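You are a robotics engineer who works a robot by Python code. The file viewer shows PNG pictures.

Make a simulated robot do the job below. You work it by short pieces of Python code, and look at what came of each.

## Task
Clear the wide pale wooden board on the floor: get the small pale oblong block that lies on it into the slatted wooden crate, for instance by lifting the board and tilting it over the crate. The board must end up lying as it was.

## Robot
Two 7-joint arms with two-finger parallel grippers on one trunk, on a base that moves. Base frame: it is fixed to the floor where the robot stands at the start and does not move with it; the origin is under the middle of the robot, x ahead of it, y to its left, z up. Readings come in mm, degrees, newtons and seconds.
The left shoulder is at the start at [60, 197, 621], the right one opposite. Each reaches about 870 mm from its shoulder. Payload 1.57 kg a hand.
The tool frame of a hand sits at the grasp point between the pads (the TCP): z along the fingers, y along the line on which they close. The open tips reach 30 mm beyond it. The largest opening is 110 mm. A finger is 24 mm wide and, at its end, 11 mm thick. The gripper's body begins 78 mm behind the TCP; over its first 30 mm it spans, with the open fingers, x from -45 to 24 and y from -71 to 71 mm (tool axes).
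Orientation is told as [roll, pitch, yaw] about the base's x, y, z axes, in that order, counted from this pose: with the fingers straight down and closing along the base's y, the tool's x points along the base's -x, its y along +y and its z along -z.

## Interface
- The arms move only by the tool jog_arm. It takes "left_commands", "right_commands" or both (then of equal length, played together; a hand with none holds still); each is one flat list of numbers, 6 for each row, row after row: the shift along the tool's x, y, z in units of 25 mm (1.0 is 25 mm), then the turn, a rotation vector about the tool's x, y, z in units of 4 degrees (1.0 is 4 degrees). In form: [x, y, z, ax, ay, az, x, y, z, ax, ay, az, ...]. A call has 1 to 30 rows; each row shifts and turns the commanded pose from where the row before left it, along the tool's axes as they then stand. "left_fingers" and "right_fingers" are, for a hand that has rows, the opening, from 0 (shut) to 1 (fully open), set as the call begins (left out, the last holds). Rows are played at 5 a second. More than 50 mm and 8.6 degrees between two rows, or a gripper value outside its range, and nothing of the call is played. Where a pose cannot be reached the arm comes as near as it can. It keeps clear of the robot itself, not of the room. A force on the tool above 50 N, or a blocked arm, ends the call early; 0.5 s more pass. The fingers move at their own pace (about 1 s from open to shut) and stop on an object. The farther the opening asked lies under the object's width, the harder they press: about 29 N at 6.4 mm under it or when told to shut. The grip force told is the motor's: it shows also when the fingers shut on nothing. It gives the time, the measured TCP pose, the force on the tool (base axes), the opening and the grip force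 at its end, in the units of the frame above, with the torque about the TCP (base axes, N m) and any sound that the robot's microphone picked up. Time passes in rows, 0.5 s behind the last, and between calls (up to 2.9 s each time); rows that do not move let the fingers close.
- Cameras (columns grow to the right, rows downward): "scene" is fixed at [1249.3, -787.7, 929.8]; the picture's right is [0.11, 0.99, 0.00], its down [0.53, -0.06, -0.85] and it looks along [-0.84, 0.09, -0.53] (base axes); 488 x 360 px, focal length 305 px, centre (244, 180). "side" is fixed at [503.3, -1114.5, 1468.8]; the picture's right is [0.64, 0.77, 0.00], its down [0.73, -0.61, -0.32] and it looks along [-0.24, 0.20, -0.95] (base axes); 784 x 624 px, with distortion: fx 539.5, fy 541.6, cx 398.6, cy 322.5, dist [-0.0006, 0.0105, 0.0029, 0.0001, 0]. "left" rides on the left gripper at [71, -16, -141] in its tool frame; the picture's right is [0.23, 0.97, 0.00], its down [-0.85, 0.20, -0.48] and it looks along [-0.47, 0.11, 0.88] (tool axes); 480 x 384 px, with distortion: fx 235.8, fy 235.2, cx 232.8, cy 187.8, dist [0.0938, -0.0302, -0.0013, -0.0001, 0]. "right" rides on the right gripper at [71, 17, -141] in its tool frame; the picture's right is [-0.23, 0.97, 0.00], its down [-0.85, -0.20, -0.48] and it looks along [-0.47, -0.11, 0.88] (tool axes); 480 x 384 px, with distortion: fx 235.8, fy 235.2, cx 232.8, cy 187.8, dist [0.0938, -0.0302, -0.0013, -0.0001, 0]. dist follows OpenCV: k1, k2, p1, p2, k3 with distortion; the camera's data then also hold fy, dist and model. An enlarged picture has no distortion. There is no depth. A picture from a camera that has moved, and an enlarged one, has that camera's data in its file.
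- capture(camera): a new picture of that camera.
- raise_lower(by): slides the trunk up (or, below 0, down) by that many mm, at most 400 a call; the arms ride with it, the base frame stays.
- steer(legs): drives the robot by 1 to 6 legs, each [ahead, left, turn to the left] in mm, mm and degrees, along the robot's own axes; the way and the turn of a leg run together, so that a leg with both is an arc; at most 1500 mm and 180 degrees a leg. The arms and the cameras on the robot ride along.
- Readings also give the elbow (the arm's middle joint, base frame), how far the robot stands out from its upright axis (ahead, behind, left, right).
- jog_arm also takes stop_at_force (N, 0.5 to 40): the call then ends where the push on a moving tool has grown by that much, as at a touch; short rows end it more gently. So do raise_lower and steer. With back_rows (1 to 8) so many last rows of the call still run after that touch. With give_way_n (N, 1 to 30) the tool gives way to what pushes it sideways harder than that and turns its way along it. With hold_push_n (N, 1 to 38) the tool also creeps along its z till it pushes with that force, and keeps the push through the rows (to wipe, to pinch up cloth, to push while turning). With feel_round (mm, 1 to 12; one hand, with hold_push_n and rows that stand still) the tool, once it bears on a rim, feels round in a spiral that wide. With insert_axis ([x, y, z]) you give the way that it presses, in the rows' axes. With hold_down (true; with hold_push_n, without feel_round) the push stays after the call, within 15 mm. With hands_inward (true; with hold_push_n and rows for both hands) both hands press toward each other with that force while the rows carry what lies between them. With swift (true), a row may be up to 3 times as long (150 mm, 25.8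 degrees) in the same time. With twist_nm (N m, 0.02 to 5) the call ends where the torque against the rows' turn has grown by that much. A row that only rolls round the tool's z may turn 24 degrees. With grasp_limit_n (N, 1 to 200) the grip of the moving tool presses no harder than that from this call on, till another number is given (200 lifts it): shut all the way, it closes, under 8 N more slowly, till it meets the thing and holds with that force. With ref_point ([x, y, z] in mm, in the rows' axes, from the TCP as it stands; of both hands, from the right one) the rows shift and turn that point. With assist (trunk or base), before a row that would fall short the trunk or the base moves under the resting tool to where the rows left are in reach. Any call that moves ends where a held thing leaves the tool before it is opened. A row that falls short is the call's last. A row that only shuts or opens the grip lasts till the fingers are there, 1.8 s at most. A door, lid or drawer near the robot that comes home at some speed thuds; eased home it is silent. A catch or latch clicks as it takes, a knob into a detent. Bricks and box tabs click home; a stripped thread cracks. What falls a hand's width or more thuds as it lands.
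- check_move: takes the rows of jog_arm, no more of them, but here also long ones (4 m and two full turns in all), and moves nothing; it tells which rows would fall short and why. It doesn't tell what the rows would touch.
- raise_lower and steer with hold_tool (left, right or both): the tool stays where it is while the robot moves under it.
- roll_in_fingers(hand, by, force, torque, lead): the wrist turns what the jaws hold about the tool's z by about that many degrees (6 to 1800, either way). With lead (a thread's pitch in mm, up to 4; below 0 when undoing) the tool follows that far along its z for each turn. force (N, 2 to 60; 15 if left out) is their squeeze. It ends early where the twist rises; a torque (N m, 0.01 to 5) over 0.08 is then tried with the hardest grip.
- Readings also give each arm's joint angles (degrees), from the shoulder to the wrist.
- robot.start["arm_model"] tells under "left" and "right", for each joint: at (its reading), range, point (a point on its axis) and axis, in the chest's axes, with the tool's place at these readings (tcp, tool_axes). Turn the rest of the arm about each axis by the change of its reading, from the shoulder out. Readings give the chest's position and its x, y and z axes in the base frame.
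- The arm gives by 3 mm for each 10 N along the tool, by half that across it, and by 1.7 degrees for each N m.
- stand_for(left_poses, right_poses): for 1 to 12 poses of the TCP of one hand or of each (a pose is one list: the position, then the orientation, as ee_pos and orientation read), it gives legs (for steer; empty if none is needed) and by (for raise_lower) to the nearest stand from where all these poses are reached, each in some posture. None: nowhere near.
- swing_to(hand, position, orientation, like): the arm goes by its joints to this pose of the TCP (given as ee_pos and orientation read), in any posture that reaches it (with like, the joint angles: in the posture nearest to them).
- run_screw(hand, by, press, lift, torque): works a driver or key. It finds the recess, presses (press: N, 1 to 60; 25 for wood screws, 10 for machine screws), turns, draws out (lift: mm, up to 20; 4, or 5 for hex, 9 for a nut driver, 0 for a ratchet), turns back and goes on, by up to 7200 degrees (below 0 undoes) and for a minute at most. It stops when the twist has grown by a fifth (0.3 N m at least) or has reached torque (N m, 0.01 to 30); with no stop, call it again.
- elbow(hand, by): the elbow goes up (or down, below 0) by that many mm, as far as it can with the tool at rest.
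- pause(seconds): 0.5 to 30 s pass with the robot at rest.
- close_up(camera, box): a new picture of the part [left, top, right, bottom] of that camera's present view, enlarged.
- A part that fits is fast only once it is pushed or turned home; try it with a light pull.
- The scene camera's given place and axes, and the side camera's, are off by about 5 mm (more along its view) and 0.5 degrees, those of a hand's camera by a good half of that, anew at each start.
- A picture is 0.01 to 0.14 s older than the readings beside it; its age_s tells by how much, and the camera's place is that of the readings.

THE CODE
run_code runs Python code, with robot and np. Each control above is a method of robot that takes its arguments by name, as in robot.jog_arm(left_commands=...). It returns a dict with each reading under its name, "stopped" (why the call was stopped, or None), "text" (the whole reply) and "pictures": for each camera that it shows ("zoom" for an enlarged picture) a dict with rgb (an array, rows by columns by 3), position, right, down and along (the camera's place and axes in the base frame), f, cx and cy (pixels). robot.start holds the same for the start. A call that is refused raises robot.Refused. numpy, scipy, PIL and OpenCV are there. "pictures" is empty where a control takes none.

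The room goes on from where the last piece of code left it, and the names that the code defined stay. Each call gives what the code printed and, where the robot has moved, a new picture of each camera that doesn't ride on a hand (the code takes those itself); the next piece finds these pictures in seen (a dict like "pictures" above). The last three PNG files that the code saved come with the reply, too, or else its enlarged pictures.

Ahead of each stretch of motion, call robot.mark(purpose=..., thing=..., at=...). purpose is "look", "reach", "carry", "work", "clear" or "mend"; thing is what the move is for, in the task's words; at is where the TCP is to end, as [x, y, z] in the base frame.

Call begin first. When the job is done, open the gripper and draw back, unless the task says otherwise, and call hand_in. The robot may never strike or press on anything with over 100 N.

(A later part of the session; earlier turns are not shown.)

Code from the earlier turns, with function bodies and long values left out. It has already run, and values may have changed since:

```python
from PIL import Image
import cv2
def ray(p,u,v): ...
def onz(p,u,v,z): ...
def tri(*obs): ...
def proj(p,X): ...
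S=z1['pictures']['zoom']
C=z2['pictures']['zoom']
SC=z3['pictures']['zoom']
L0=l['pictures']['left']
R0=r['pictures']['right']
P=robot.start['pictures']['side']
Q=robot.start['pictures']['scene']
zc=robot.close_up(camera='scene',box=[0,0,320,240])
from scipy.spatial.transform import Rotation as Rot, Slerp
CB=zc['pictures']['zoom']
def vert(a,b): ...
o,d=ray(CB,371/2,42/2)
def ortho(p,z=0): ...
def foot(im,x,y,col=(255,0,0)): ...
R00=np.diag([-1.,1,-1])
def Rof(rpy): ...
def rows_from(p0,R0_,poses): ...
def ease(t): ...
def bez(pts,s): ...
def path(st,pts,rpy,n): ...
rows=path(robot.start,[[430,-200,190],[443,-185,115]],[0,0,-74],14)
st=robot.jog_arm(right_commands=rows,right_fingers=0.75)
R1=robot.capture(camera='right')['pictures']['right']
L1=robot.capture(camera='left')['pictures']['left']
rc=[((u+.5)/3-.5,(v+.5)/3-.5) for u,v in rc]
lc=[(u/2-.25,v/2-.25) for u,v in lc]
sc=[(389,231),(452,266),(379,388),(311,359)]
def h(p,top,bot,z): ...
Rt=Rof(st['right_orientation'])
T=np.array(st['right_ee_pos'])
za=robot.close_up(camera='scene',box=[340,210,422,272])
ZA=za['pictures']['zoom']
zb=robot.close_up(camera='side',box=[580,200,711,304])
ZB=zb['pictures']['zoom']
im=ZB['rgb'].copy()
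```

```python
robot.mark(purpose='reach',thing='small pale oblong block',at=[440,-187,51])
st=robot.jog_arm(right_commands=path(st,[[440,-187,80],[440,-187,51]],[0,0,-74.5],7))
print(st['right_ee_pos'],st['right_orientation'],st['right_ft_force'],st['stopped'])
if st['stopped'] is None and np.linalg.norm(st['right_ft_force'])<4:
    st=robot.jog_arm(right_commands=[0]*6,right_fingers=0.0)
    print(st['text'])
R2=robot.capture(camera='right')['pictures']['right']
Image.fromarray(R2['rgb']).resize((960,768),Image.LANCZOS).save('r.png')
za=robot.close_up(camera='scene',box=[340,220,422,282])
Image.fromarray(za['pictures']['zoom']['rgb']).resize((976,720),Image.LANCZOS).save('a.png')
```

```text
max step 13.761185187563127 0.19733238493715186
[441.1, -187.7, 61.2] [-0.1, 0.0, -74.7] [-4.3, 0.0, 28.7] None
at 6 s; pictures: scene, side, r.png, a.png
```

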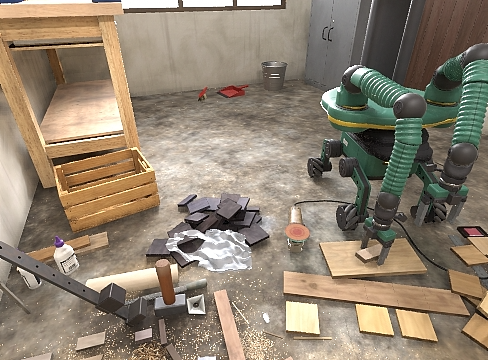

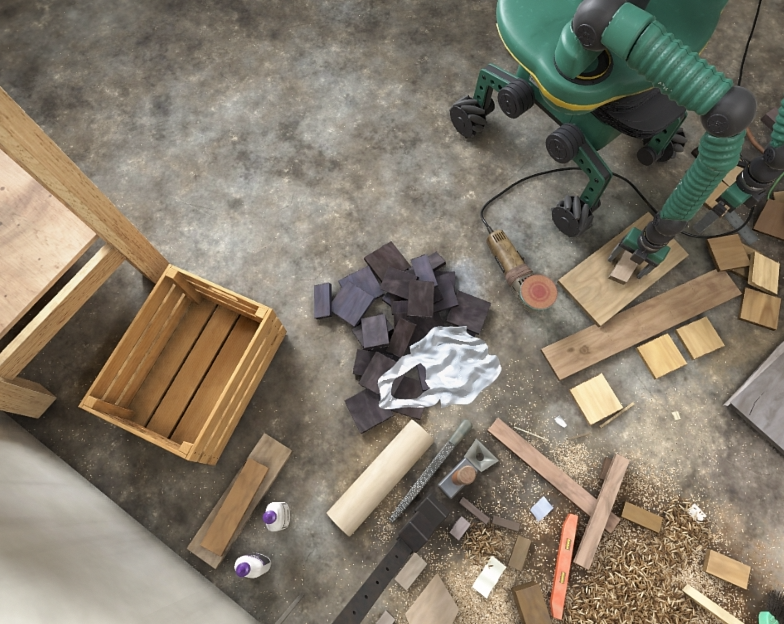

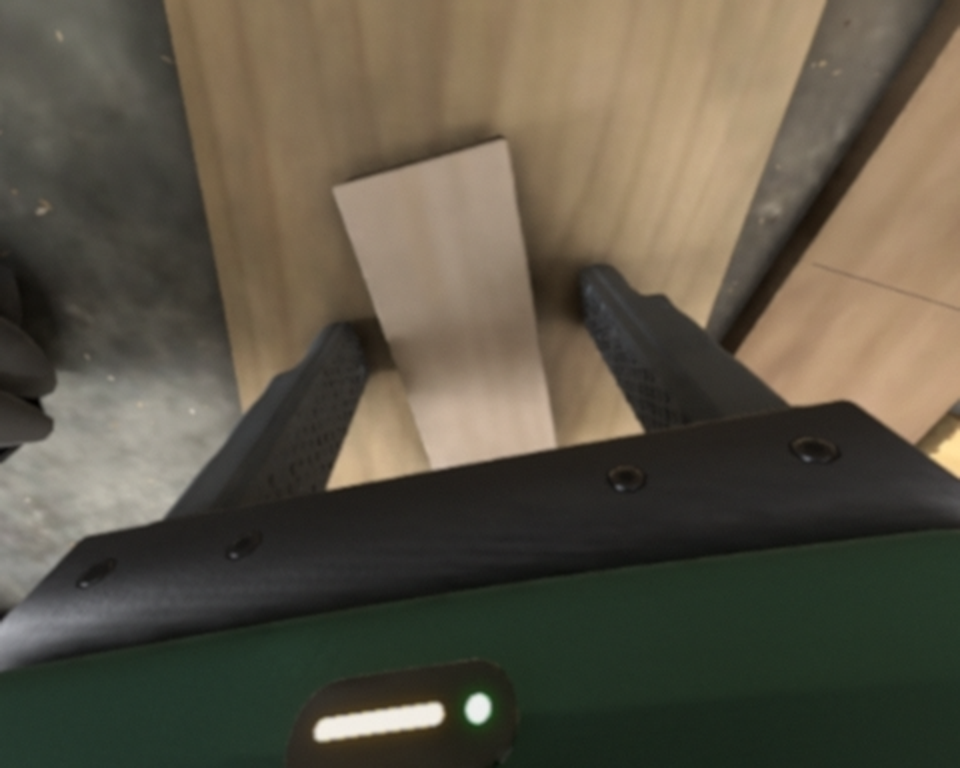

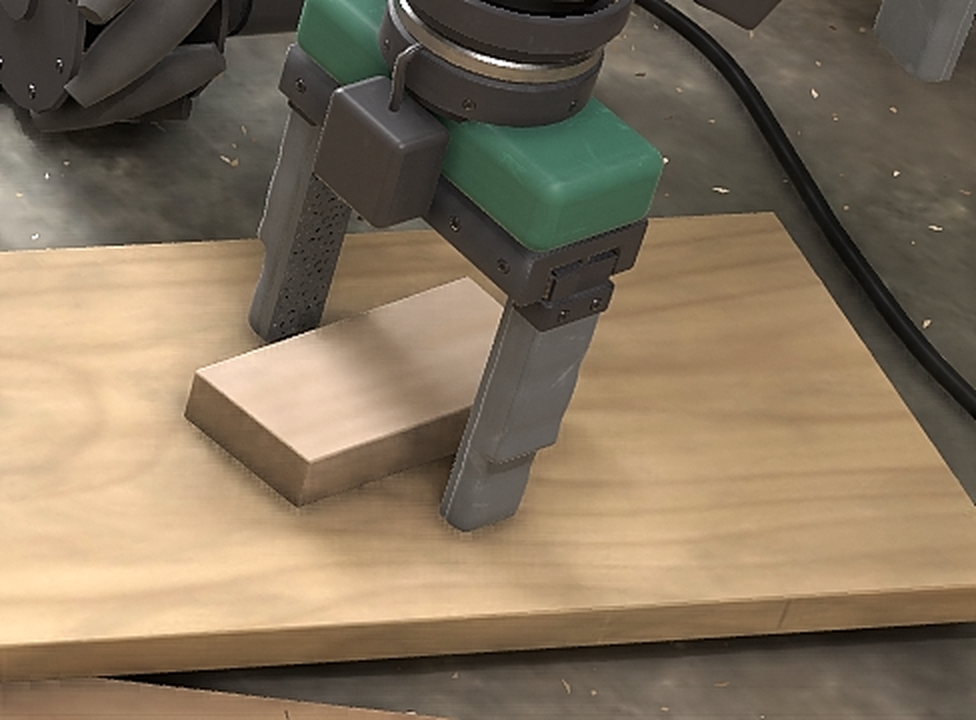

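```python
robot.mark(purpose='reach',thing='small pale oblong block',at=[440,-187,64])
st=robot.jog_arm(right_commands=[0,0,-13/25,0,0,0])
print(st['right_ee_pos'],st['right_orientation'],st['right_ft_force'],st['stopped'])
if st['stopped'] is None and np.linalg.norm(st['right_ft_force'])<3 and st['right_ee_pos'][2]<68:
    st=robot.jog_arm(right_commands=[0]*6,right_fingers=0.0)
    print(st['text'])
R2=robot.capture(camera='right')['pictures']['right']
Image.fromarray(R2['rgb']).resize((960,768),Image.LANCZOS).save('r.png')
za=robot.close_up(camera='scene',box=[340,220,422,282])
Image.fromarray(za['pictures']['zoom']['rgb']).resize((976,720),Image.LANCZOS).save('a.png')
```

```text
[439.4, -186.7, 64.8] [0.0, 0.0, -74.6] [-0.5, -0.1, -0.8] None
time_s: 7.4
left_ee_pos: [497.0, -29.6, 256.2]
left_orientation: [0.1, 0.2, 0.0]
left_ft_force: [-0.3, -1.1, 0.9]
left_mean force: [-0.22, 0.2, -0.2]
left_ft_torque: [0.01, 0.01, -0.01]
left_grip_width: 110.0
left_grasp_force: 0.0
left_joint angles: [-26.7, 61.4, 1.3, 84.7, -2.2, 33.9, 29.1]
left_elbow: [315.9, 65.8, 739.1]
right_ee_pos: [439.9, -186.2, 65.2]
right_orientation: [-0.2, -0.2, -74.7]
right_ft_force: [-0.3, 0.3, 1.9]
right_mean force: [0.0, 0.34, 0.17]
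right_ft_torque: [-0.04, -0.04, 0.01]
right_grip_width: 48.2
right_grasp_force: 28.3
right_joint angles: [-8.5, 85.1, -7.5, 89.4, 52.5, 9.1, 30.5]
right_elbow: [371.0, -156.0, 613.5]
right joints allow a turn about the tool's z of: [160.0, -310.0]
trunk travel left (down, up): [-116.0, 874.0]
robot x, y, heading: [-3.1, 1.0, -0.0]
stands out: [552.0, 289.0, 287.0, 274.0]
chest position: [1.5, -0.1, 621.0]
chest axes: [[1.0, 0.0, -0.0027], [0.0, 1.0, 0.0007], [0.0027, -0.0007, 1.0]]
at 7 s; pictures: scene, side, r.png, a.png
```

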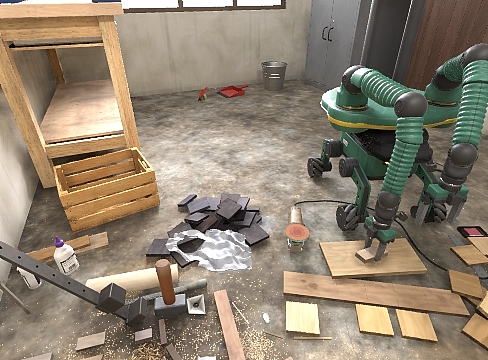

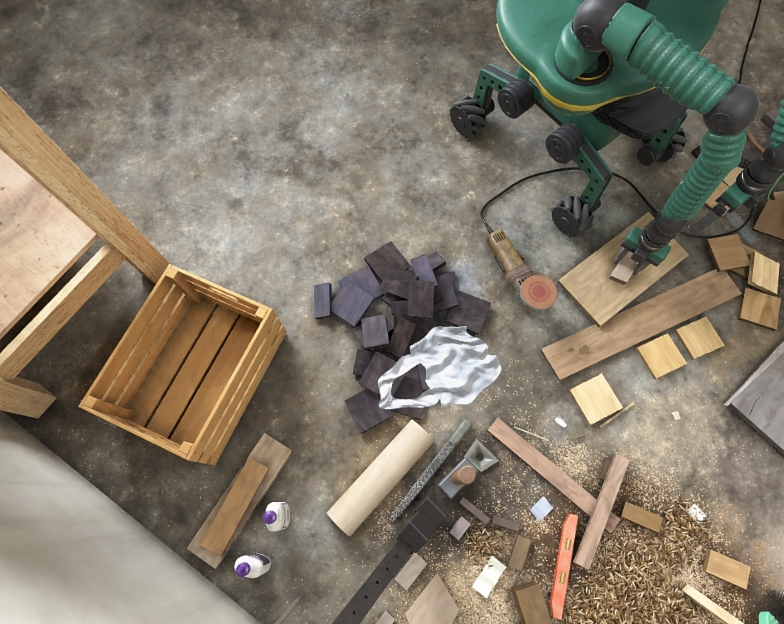

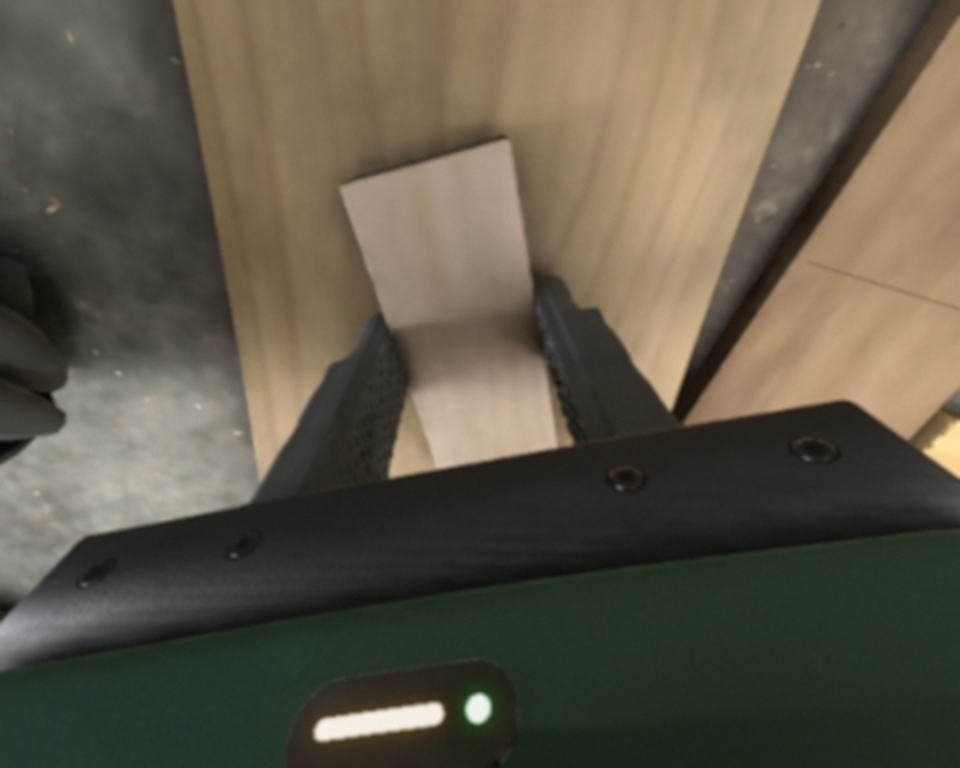

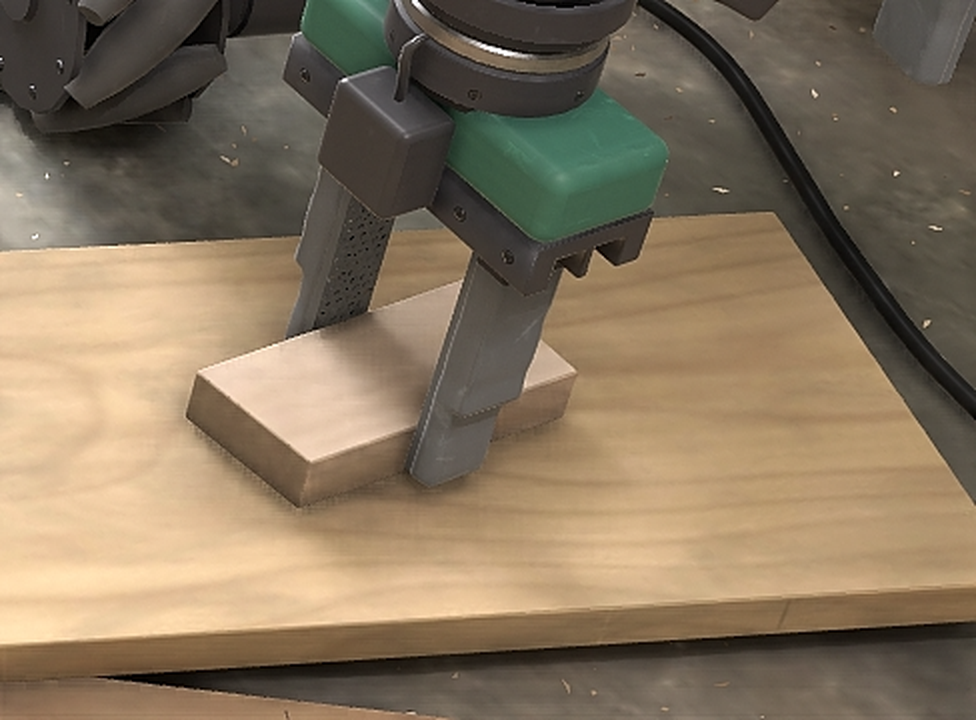

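```python
rows=path(st,[[440,-190,200],[430,-330,290],[382,-549,290]],[0,0,-65],19)
c1=robot.check_move(right_commands=rows+[0,0,1.0,0,0,0]*10)['text'];print(c1)
if 'every row is in reach' in c1:
    robot.mark(purpose='carry',thing='small pale oblong block',at=[382,-549,290])
    st=robot.jog_arm(right_commands=rows)
    print(st['text'])
    R3=robot.capture(camera='right')['pictures']['right']
    Image.fromarray(R3['rgb']).resize((960,768),Image.LANCZOS).save('r.png')
    zb=robot.close_up(camera='scene',box=[290,90,488,240]);Image.fromarray(zb['pictures']['zoom']['rgb']).resize((976,720),Image.LANCZOS).save('b.png')
```

```text
max step 38.37929125201274 0.7654343031256308
every row is in reach
time_s: 11.6
left_ee_pos: [497.0, -29.8, 256.1]
left_orientation: [0.1, 0.2, 0.0]
left_ft_force: [-0.2, -0.3, -0.2]
left_ft_torque: [-0.01, 0.01, 0.04]
left_grip_width: 110.0
left_grasp_force: 0.0
left_joint angles: [-26.6, 61.4, 1.4, 84.8, -2.1, 33.8, 29.0]
left_elbow: [320.6, 68.8, 736.0]
right_ee_pos: [382.5, -550.9, 289.3]
right_orientation: [0.4, -0.2, -65.3]
right_ft_force: [0.6, 0.2, -1.0]
right_ft_torque: [0.01, -0.01, 0.02]
right_grip_width: 48.2
right_grasp_force: 28.4
right_joint angles: [32.6, 56.8, -21.3, 91.8, 31.1, 36.9, -4.9]
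right_elbow: [287.1, -359.1, 761.2]
right joints allow a turn about the tool's z of: [200.0, -230.0]
trunk travel left (down, up): [-116.0, 874.0]
robot x, y, heading: [-3.1, 1.0, -0.0]
stands out: [552.0, 290.0, 286.0, 604.0]
chest position: [1.3, -1.9, 619.5]
chest axes: [[1.0, 0.0, -0.0026], [0.0, 1.0, 0.0024], [0.0026, -0.0024, 1.0]]
at 12 s; pictures: scene, side, r.png, b.png
```

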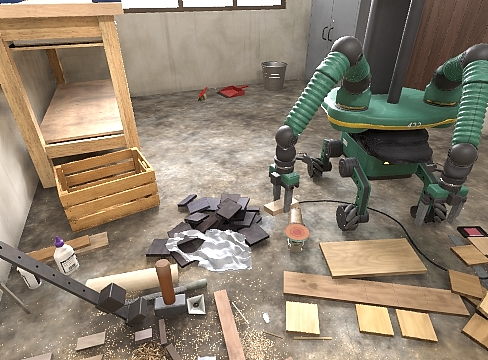

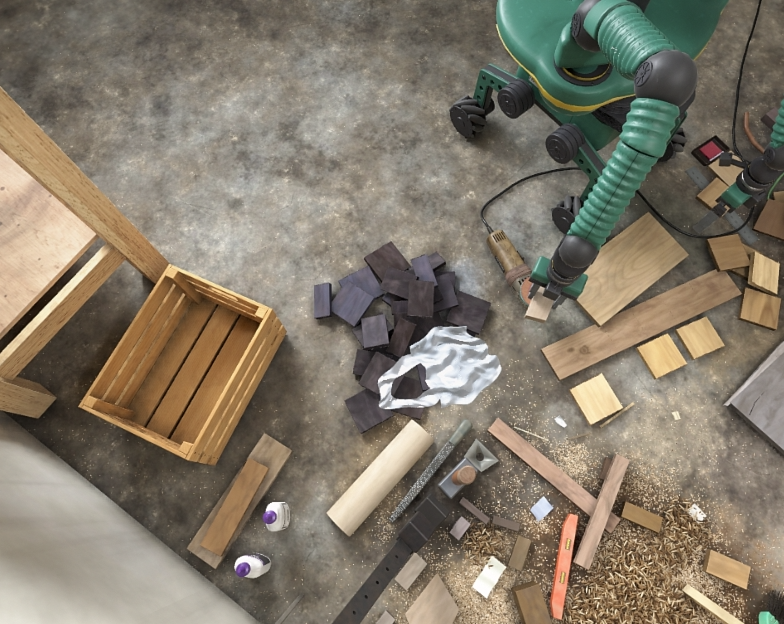

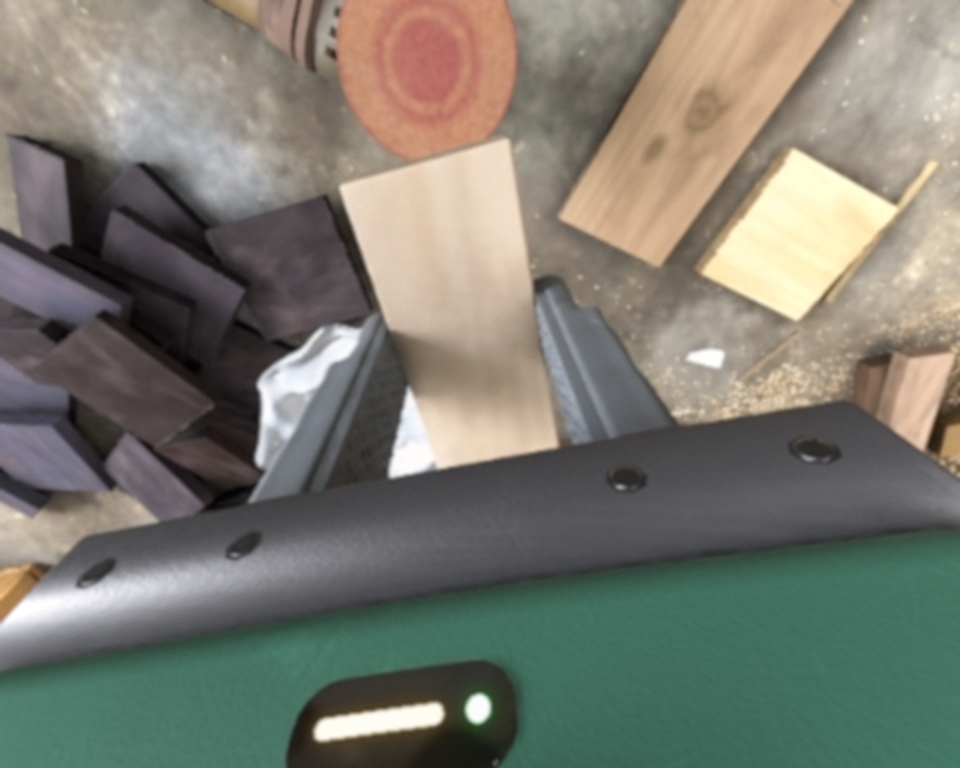

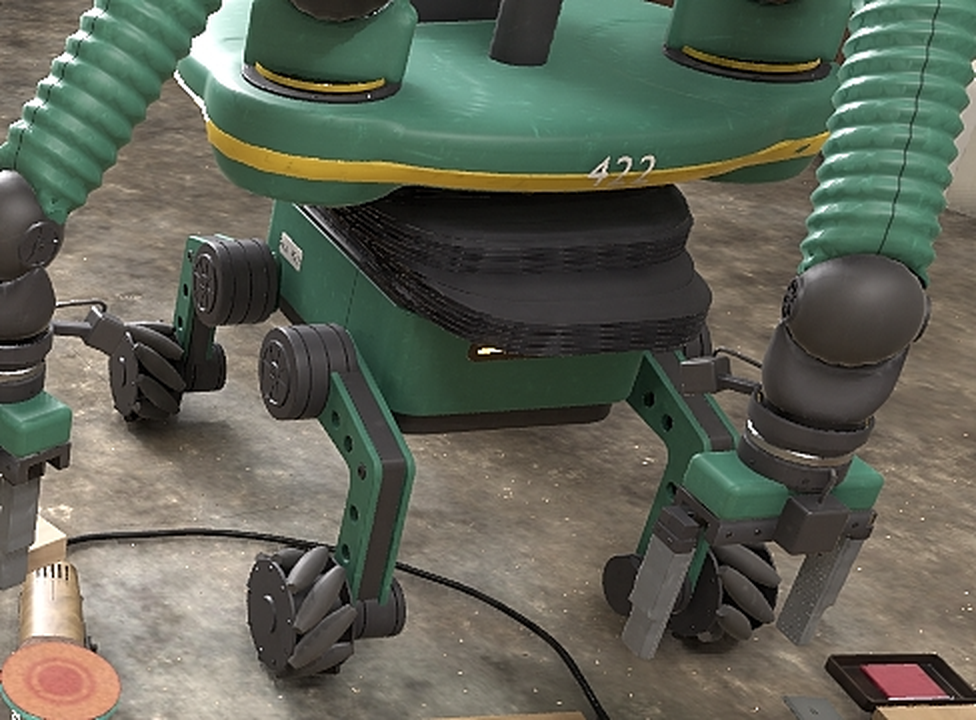

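```python
robot.mark(purpose='carry',thing='small pale oblong block',at=[-75,-1290,290])
st=robot.steer(legs=[[-330,0,0],[-127,-170,0]])
print(st['text'])
R4=robot.capture(camera='right')['pictures']['right']
Image.fromarray(R4['rgb']).resize((960,768),Image.LANCZOS).save('r.png')
```

```text
time_s: 16.1
left_ee_pos: [38.9, -199.7, 258.0]
left_orientation: [0.1, 0.2, 0.0]
left_ft_force: [0.9, 0.6, 0.0]
left_ft_torque: [0.03, 0.01, -0.01]
left_grip_width: 110.0
left_grasp_force: 0.0
left_joint angles: [-23.3, 61.5, 6.0, 84.9, -9.4, 34.0, 34.0]
left_elbow: [-136.0, -88.0, 741.8]
right_ee_pos: [-75.0, -719.7, 289.9]
right_orientation: [0.2, -0.1, -65.3]
right_ft_force: [-0.4, 0.4, -0.8]
right_ft_torque: [0.0, -0.02, 0.02]
right_grip_width: 48.2
right_grasp_force: 28.7
right_joint angles: [32.3, 57.0, -21.5, 91.7, 31.0, 37.1, -4.6]
right_elbow: [-172.5, -526.1, 764.4]
trunk travel left (down, up): [-117.0, 873.0]
robot x, y, heading: [-457.8, -164.5, -0.1]
stands out: [553.0, 316.0, 296.0, 604.0]
chest position: [-454.5, -170.4, 621.3]
chest axes: [[1.0, 0.0001, -0.0026], [-0.0001, 1.0, 0.0025], [0.0026, -0.0025, 1.0]]
at 16 s; pictures: scene, side, r.png
```

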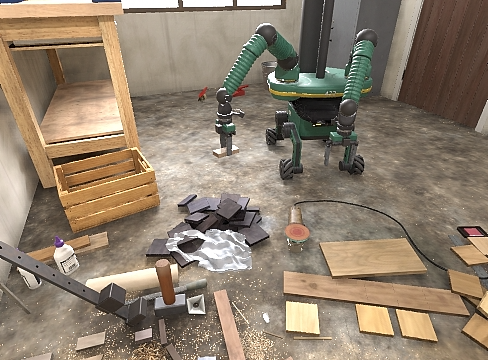

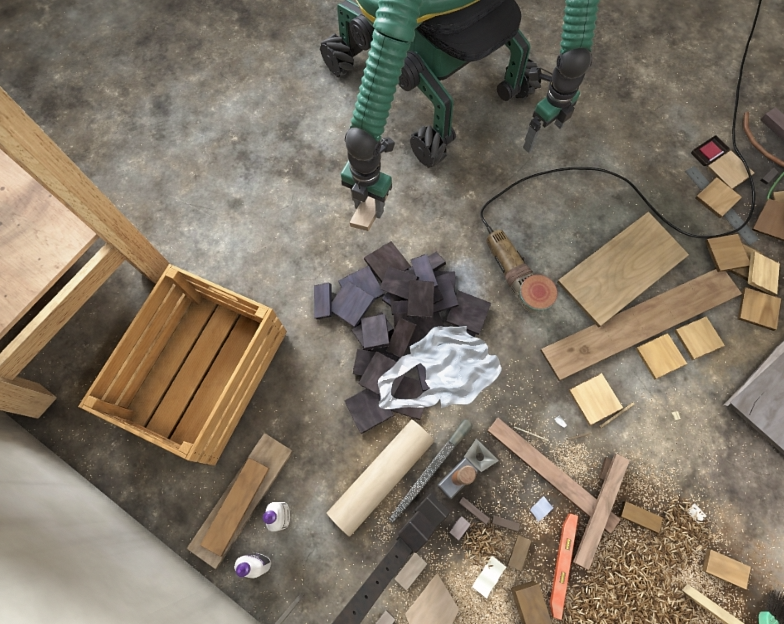

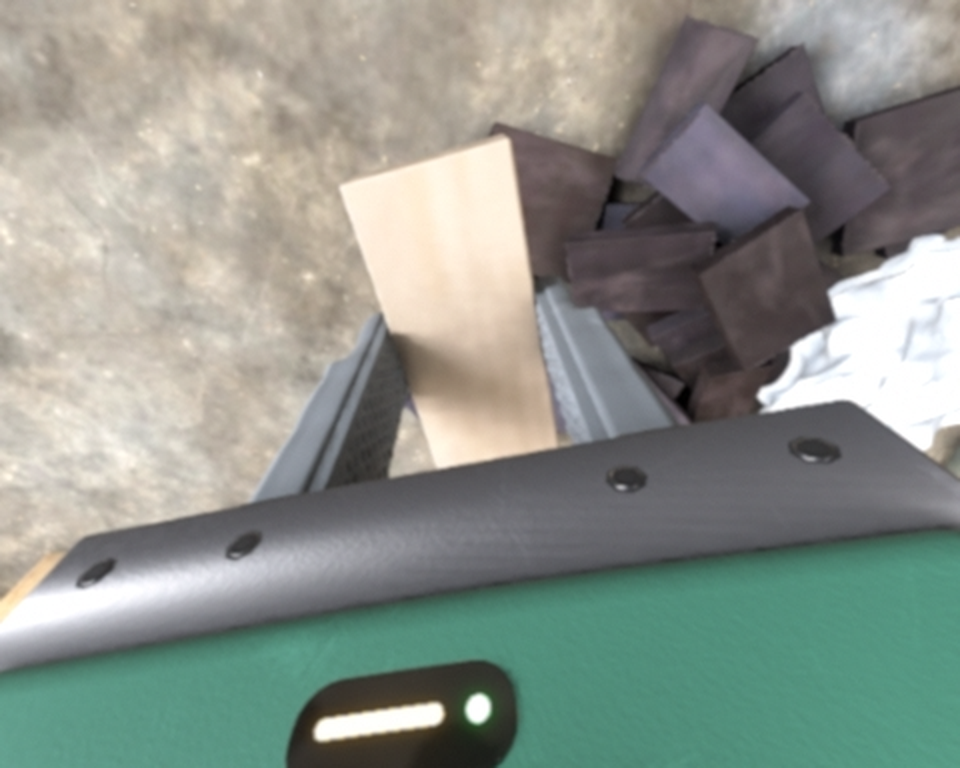

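```python
P2=seen['side'];Q2=seen['scene']
w=onz(P2,423,150,62);print('wheel hub',w,'pile',onz(P2,314,285,20))
b=tri((P2,362,216),(Q2,226,152));print('block by fixed cams',b)
if w[0]+70<-140 and b[0][2]>240:
    robot.mark(purpose='carry',thing='small pale oblong block',at=[-82,-1295,290])
    st=robot.steer(legs=[[-6,-578,0]])
    print(st['text'])
    R5=robot.capture(camera='right')['pictures']['right']
    Image.fromarray(R5['rgb']).resize((960,768),Image.LANCZOS).save('r.png')
    zb=robot.close_up(camera='scene',box=[20,0,330,240]);Image.fromarray(zb['pictures']['zoom']['rgb']).resize((976,720),Image.LANCZOS).save('b.png')
```

```text
wheel hub [-237.56 -400.77   62.  ] pile [-111.71 -922.03   20.  ]
block by fixed cams (array([ -86.5, -739.4,  256.1]), [7.0, 7.0])
time_s: 19.5
left_ee_pos: [26.1, -790.9, 256.7]
left_orientation: [0.0, 0.1, -1.3]
left_ft_force: [-0.5, 0.2, 0.2]
left_ft_torque: [-0.02, -0.02, 0.02]
left_grip_width: 110.0
left_grasp_force: 0.0
left_joint angles: [-23.2, 61.5, 6.1, 85.0, -9.4, 33.9, 34.0]
left_elbow: [-144.3, -679.3, 739.8]
right_ee_pos: [-100.6, -1308.3, 290.0]
right_orientation: [0.1, 0.0, -66.6]
right_ft_force: [0.5, -0.8, -0.4]
right_ft_torque: [0.01, 0.02, -0.02]
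right_grip_width: 48.2
right_grasp_force: 28.9
right_joint angles: [32.2, 56.8, -21.6, 91.8, 31.0, 37.0, -4.6]
right_elbow: [-189.9, -1112.6, 764.0]
trunk travel left (down, up): [-117.0, 873.0]
robot x, y, heading: [-467.5, -748.1, -1.3]
stands out: [553.0, 320.0, 284.0, 603.0]
chest position: [-469.3, -752.2, 621.4]
chest axes: [[0.9997, -0.0227, -0.0025], [0.0227, 0.9997, 0.0026], [0.0024, -0.0026, 1.0]]
at 19 s; pictures: scene, side, r.png, b.png
```

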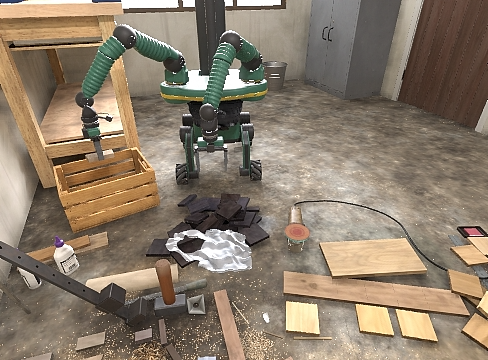

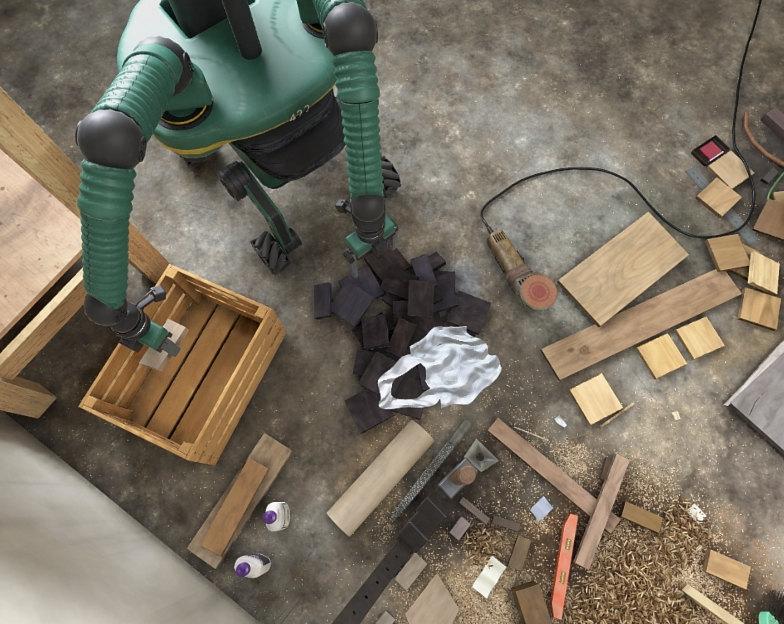

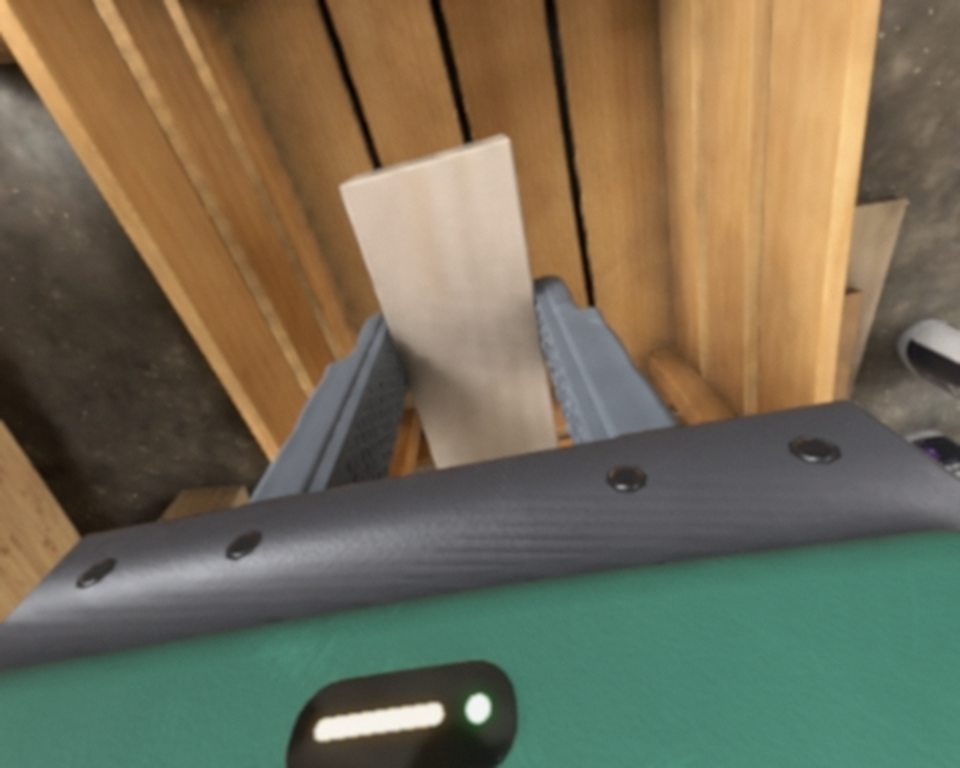

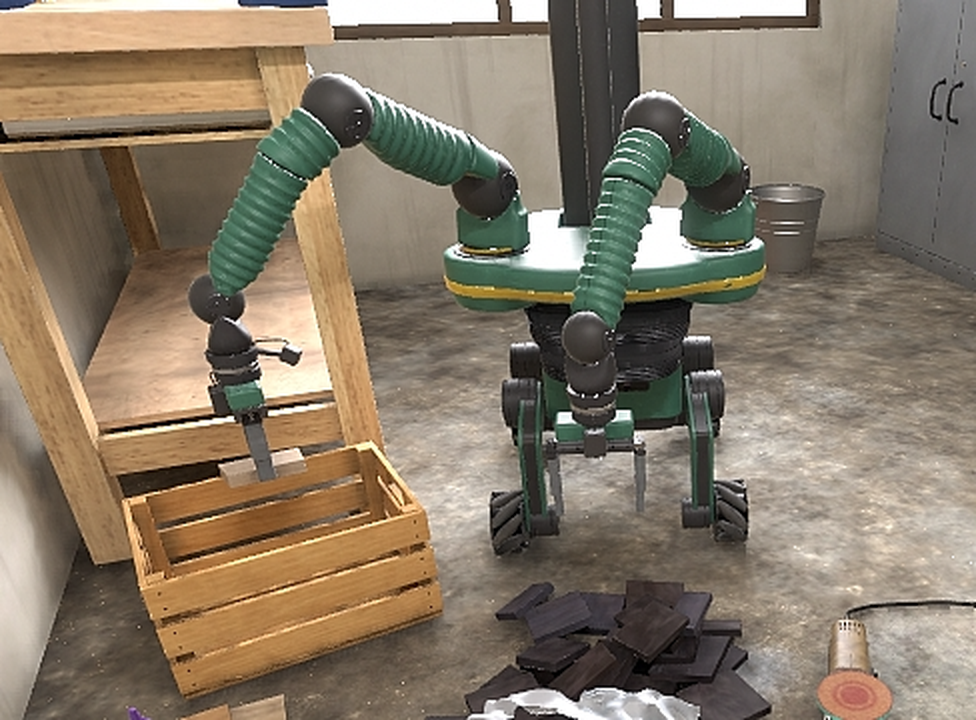

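```python
T=np.array(st['right_ee_pos']);Rt=Rof(st['right_orientation'])
for n,uv,z in [('rimL',(25,30),205),('rimL',(280,440),205),('rimR',(850,20),205),('rimR',(815,395),205),('gap mid',(436,0),12),('gap mid',(468,138),12),('gap l',(323,0),12),('gap r',(551,0),12)]:
    print(n,Rt.T@(onz(R5,uv[0]/2,uv[1]/2,z)-T))
print('block by fixed cams',tri((seen['side'],163,344),(zb['pictures']['zoom'],262/2,462/2)))
rows=path(st,[[-92,-1304,200],[-92,-1304,72]],[0,0,-65.5],12)
print(robot.check_move(right_commands=rows+[0,0,.8,0,0,0]*2)['text'])
```

```text
rimL [ 129.99 -136.7    84.76]
rimL [ -65.54 -125.68   84.78]
rimR [ 64.66 159.99  85.28]
rimR [-103.04  168.2    85.29]
gap mid [137.55  11.3  278.02]
gap mid [ 53.66  14.41 278.03]
gap l [154.04 -63.54 277.89]
gap r [119.58  87.52 278.15]
block by fixed cams (array([ -106.2, -1319.5,   272.9]), [9.6, 9.6])
max step 27.600216036759402 0.1367885972294231
every row is in reach
at 19 s; pictures: scene, side
```

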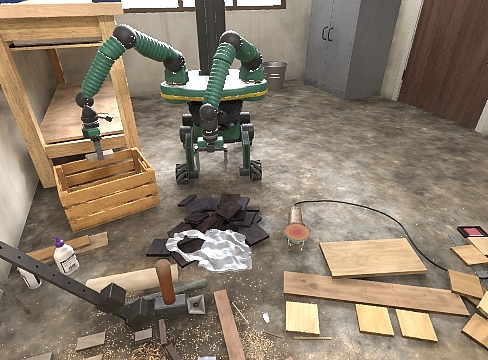

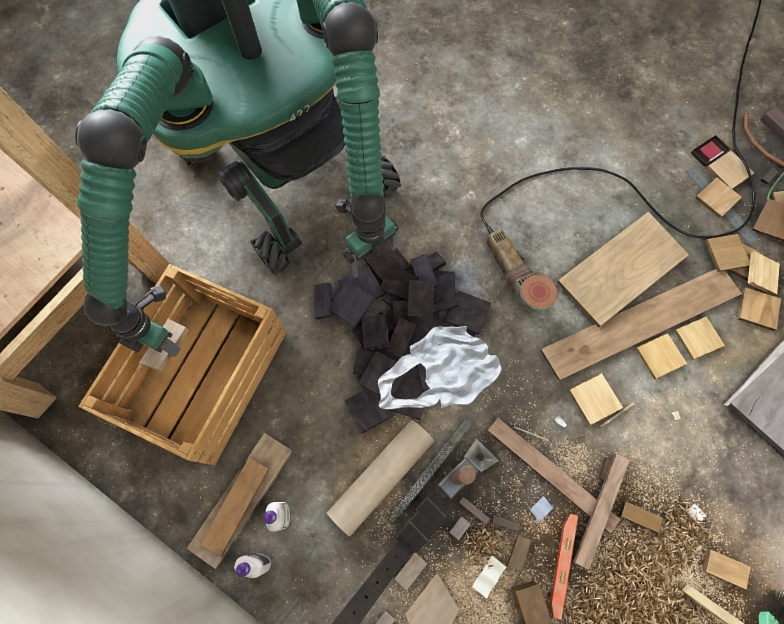

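```python
robot.mark(purpose='carry',thing='small pale oblong block',at=[-92,-1304,46])
st=robot.jog_arm(right_commands=rows)
print(st['right_ee_pos'],st['right_orientation'],st['right_ft_force'],st['stopped'])
if st['stopped'] is None and np.linalg.norm(st['right_ft_force'])<4:
    st=robot.jog_arm(right_commands=[0,0,.16,0,0,0]*10,stop_at_force=3)
    print(st['text'])
R6=robot.capture(camera='right')['pictures']['right']
Image.fromarray(R6['rgb']).resize((960,768),Image.LANCZOS).save('r.png')
Image.fromarray(robot.close_up(camera='side',box=[60,240,320,480])['pictures']['zoom']['rgb']).save('b.png')
```

```text
[-91.0, -1304.4, 70.6] [0.2, -0.3, -65.5] [-0.8, 0.4, -1.1] None
time_s: 24.4
left_ee_pos: [25.9, -791.2, 256.5]
left_orientation: [0.1, 0.1, -1.3]
left_ft_force: [-0.4, 0.3, -0.5]
left_ft_torque: [0.01, 0.01, 0.02]
left_grip_width: 110.0
left_grasp_force: 0.1
left_joint angles: [-23.4, 61.6, 6.0, 84.8, -9.4, 34.1, 34.1]
left_elbow: [-142.8, -677.5, 736.4]
right_ee_pos: [-90.8, -1306.5, 46.2]
right_orientation: [0.2, -0.2, -65.5]
right_ft_force: [-0.1, 0.1, 1.6]
right_ft_torque: [0.03, 0.01, -0.02]
right_grip_width: 48.2
right_grasp_force: 28.8
right_joint angles: [37.6, 98.2, -16.1, 55.3, 33.1, 30.0, -0.3]
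right_elbow: [-185.0, -1141.3, 545.0]
right joints allow a turn about the tool's z of: [180.0, -210.0]
trunk travel left (down, up): [-117.0, 873.0]
robot x, y, heading: [-467.5, -748.0, -1.3]
stands out: [553.0, 320.0, 284.0, 601.0]
chest position: [-469.3, -751.8, 621.3]
chest axes: [[0.9997, -0.0225, -0.0025], [0.0225, 0.9997, 0.0021], [0.0024, -0.0021, 1.0]]
stopped in row 8 (right hand): the force on the tool changed by as much as was asked; the commanded pose now lies on the row's line, as far along as the tool got
at 24 s; pictures: scene, side, r.png, b.png
```

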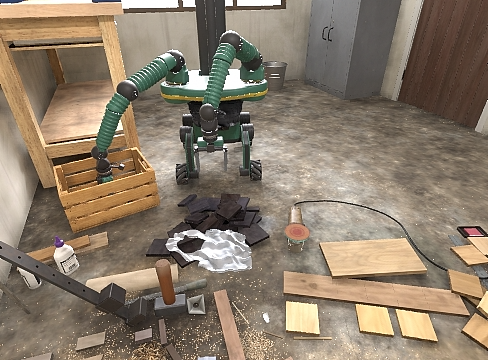

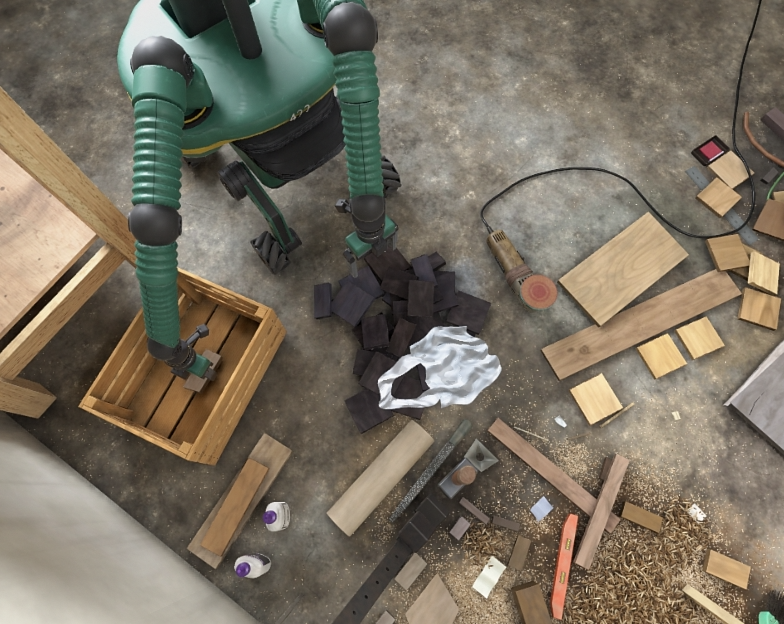

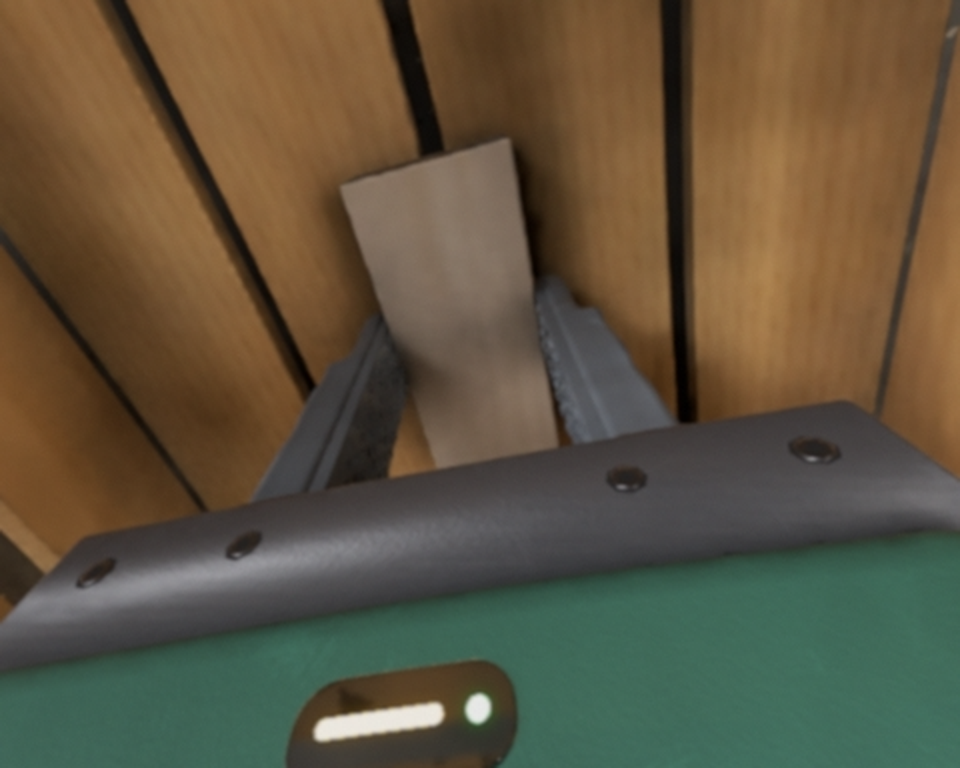

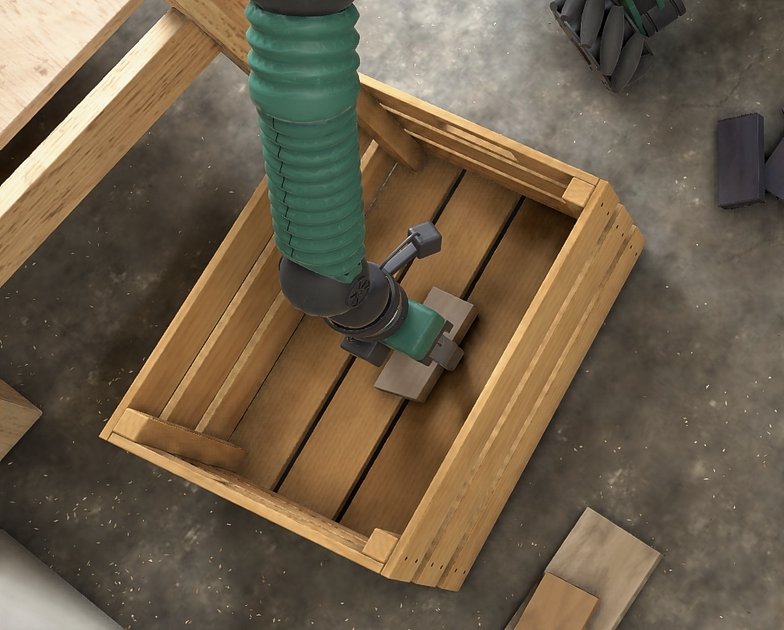

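```python
rows=[0.]*18+path(st,[[-91,-1306,200],[-91,-1304,270],[-60,-1285,305]],[0,0,-65.5],12)
c=robot.check_move(right_commands=rows)['text'];print(c)
if 'every row is in reach' in c:
    robot.mark(purpose='clear',thing='small pale oblong block',at=[-60,-1285,305])
    st=robot.jog_arm(right_commands=rows,right_fingers=1.0)
    print(st['text'])
E1=robot.close_up(camera='side',box=[60,240,320,480])['pictures']['zoom'];Image.fromarray(E1['rgb']).save('b.png')
E2=robot.close_up(camera='side',box=[540,190,720,340])['pictures']['zoom'];Image.fromarray(E2['rgb']).save('a.png')
E3=robot.capture(camera='side')['pictures']['side']
Image.fromarray(np.clip(np.abs(E3['rgb'].astype(int)-P['rgb'].astype(int))*3,0,255).astype('u1')).save('d.png')
```

```text
max step 37.438587219231785 0.03502796591699726
every row is in reach
time_s: 28.5
left_ee_pos: [25.9, -791.2, 256.6]
left_orientation: [0.1, 0.1, -1.3]
left_ft_force: [-0.5, -0.4, -0.3]
left_ft_torque: [-0.01, -0.01, 0.0]
left_grip_width: 110.0
left_grasp_force: 0.0
left_joint angles: [-23.4, 61.5, 6.0, 84.9, -9.5, 34.1, 34.1]
left_elbow: [-142.8, -677.5, 736.4]
right_ee_pos: [-62.7, -1283.0, 305.6]
right_orientation: [-0.1, -0.1, -65.6]
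right_ft_force: [0.4, 0.0, -0.7]
right_ft_torque: [0.02, 0.01, 0.0]
right_grip_width: 109.6
right_grasp_force: 0.0
right_joint angles: [27.7, 55.8, -20.9, 89.5, 27.4, 39.6, 2.8]
right_elbow: [-177.9, -1093.8, 768.6]
right joints allow a turn about the tool's z of: [190.0, -230.0]
trunk travel left (down, up): [-117.0, 873.0]
robot x, y, heading: [-467.5, -748.0, -1.3]
stands out: [553.0, 320.0, 284.0, 580.0]
chest position: [-469.3, -751.7, 621.4]
chest axes: [[0.9997, -0.0226, -0.0025], [0.0226, 0.9997, 0.002], [0.0025, -0.002, 1.0]]
at 28 s; pictures: scene, side, b.png, a.png, d.png
```

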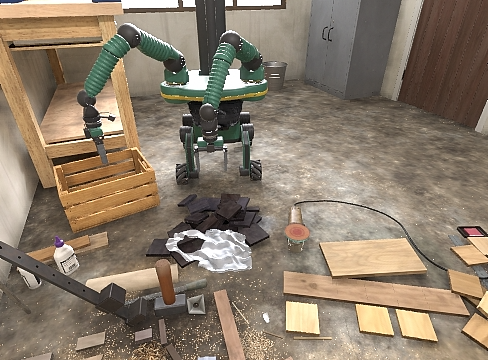

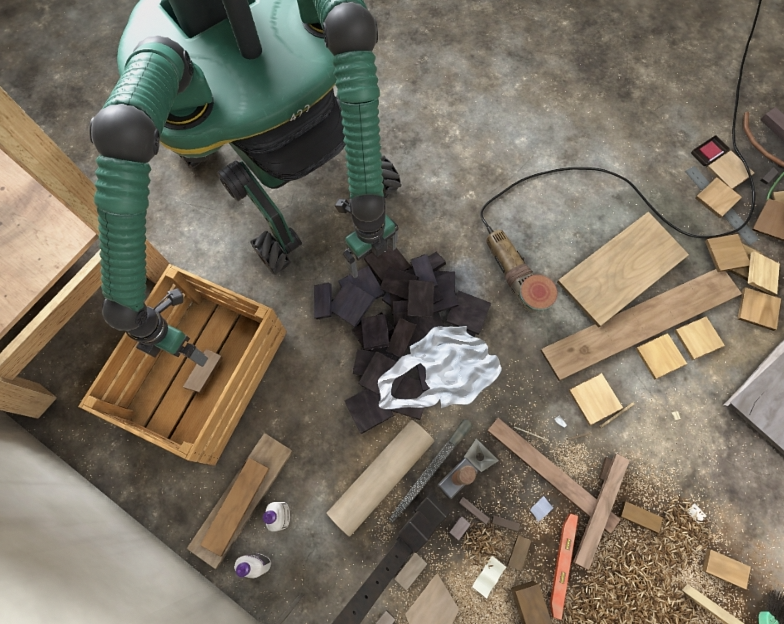

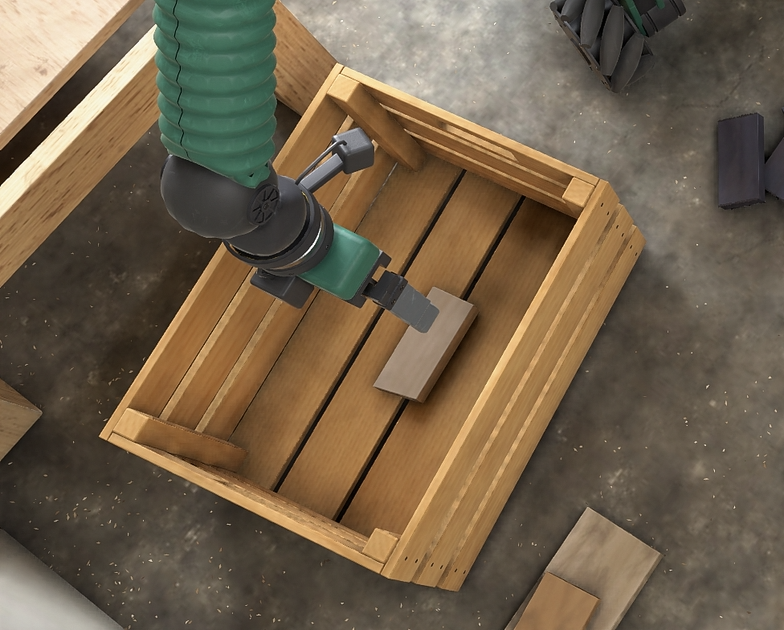

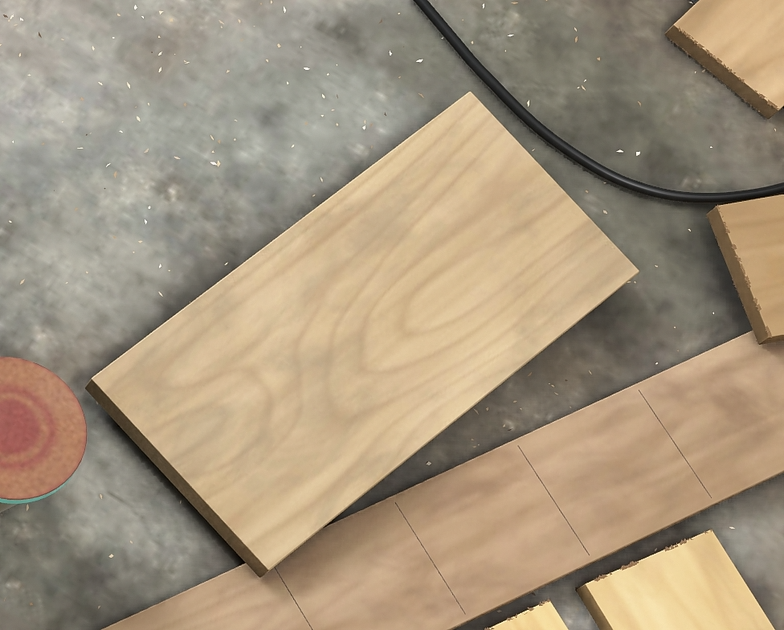

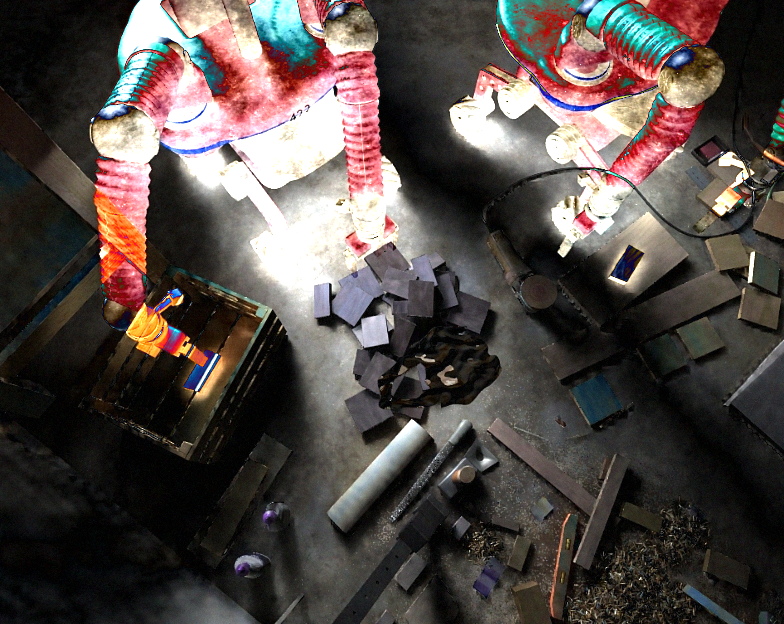

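Request:
hand_in()

```text
Handed in.
```

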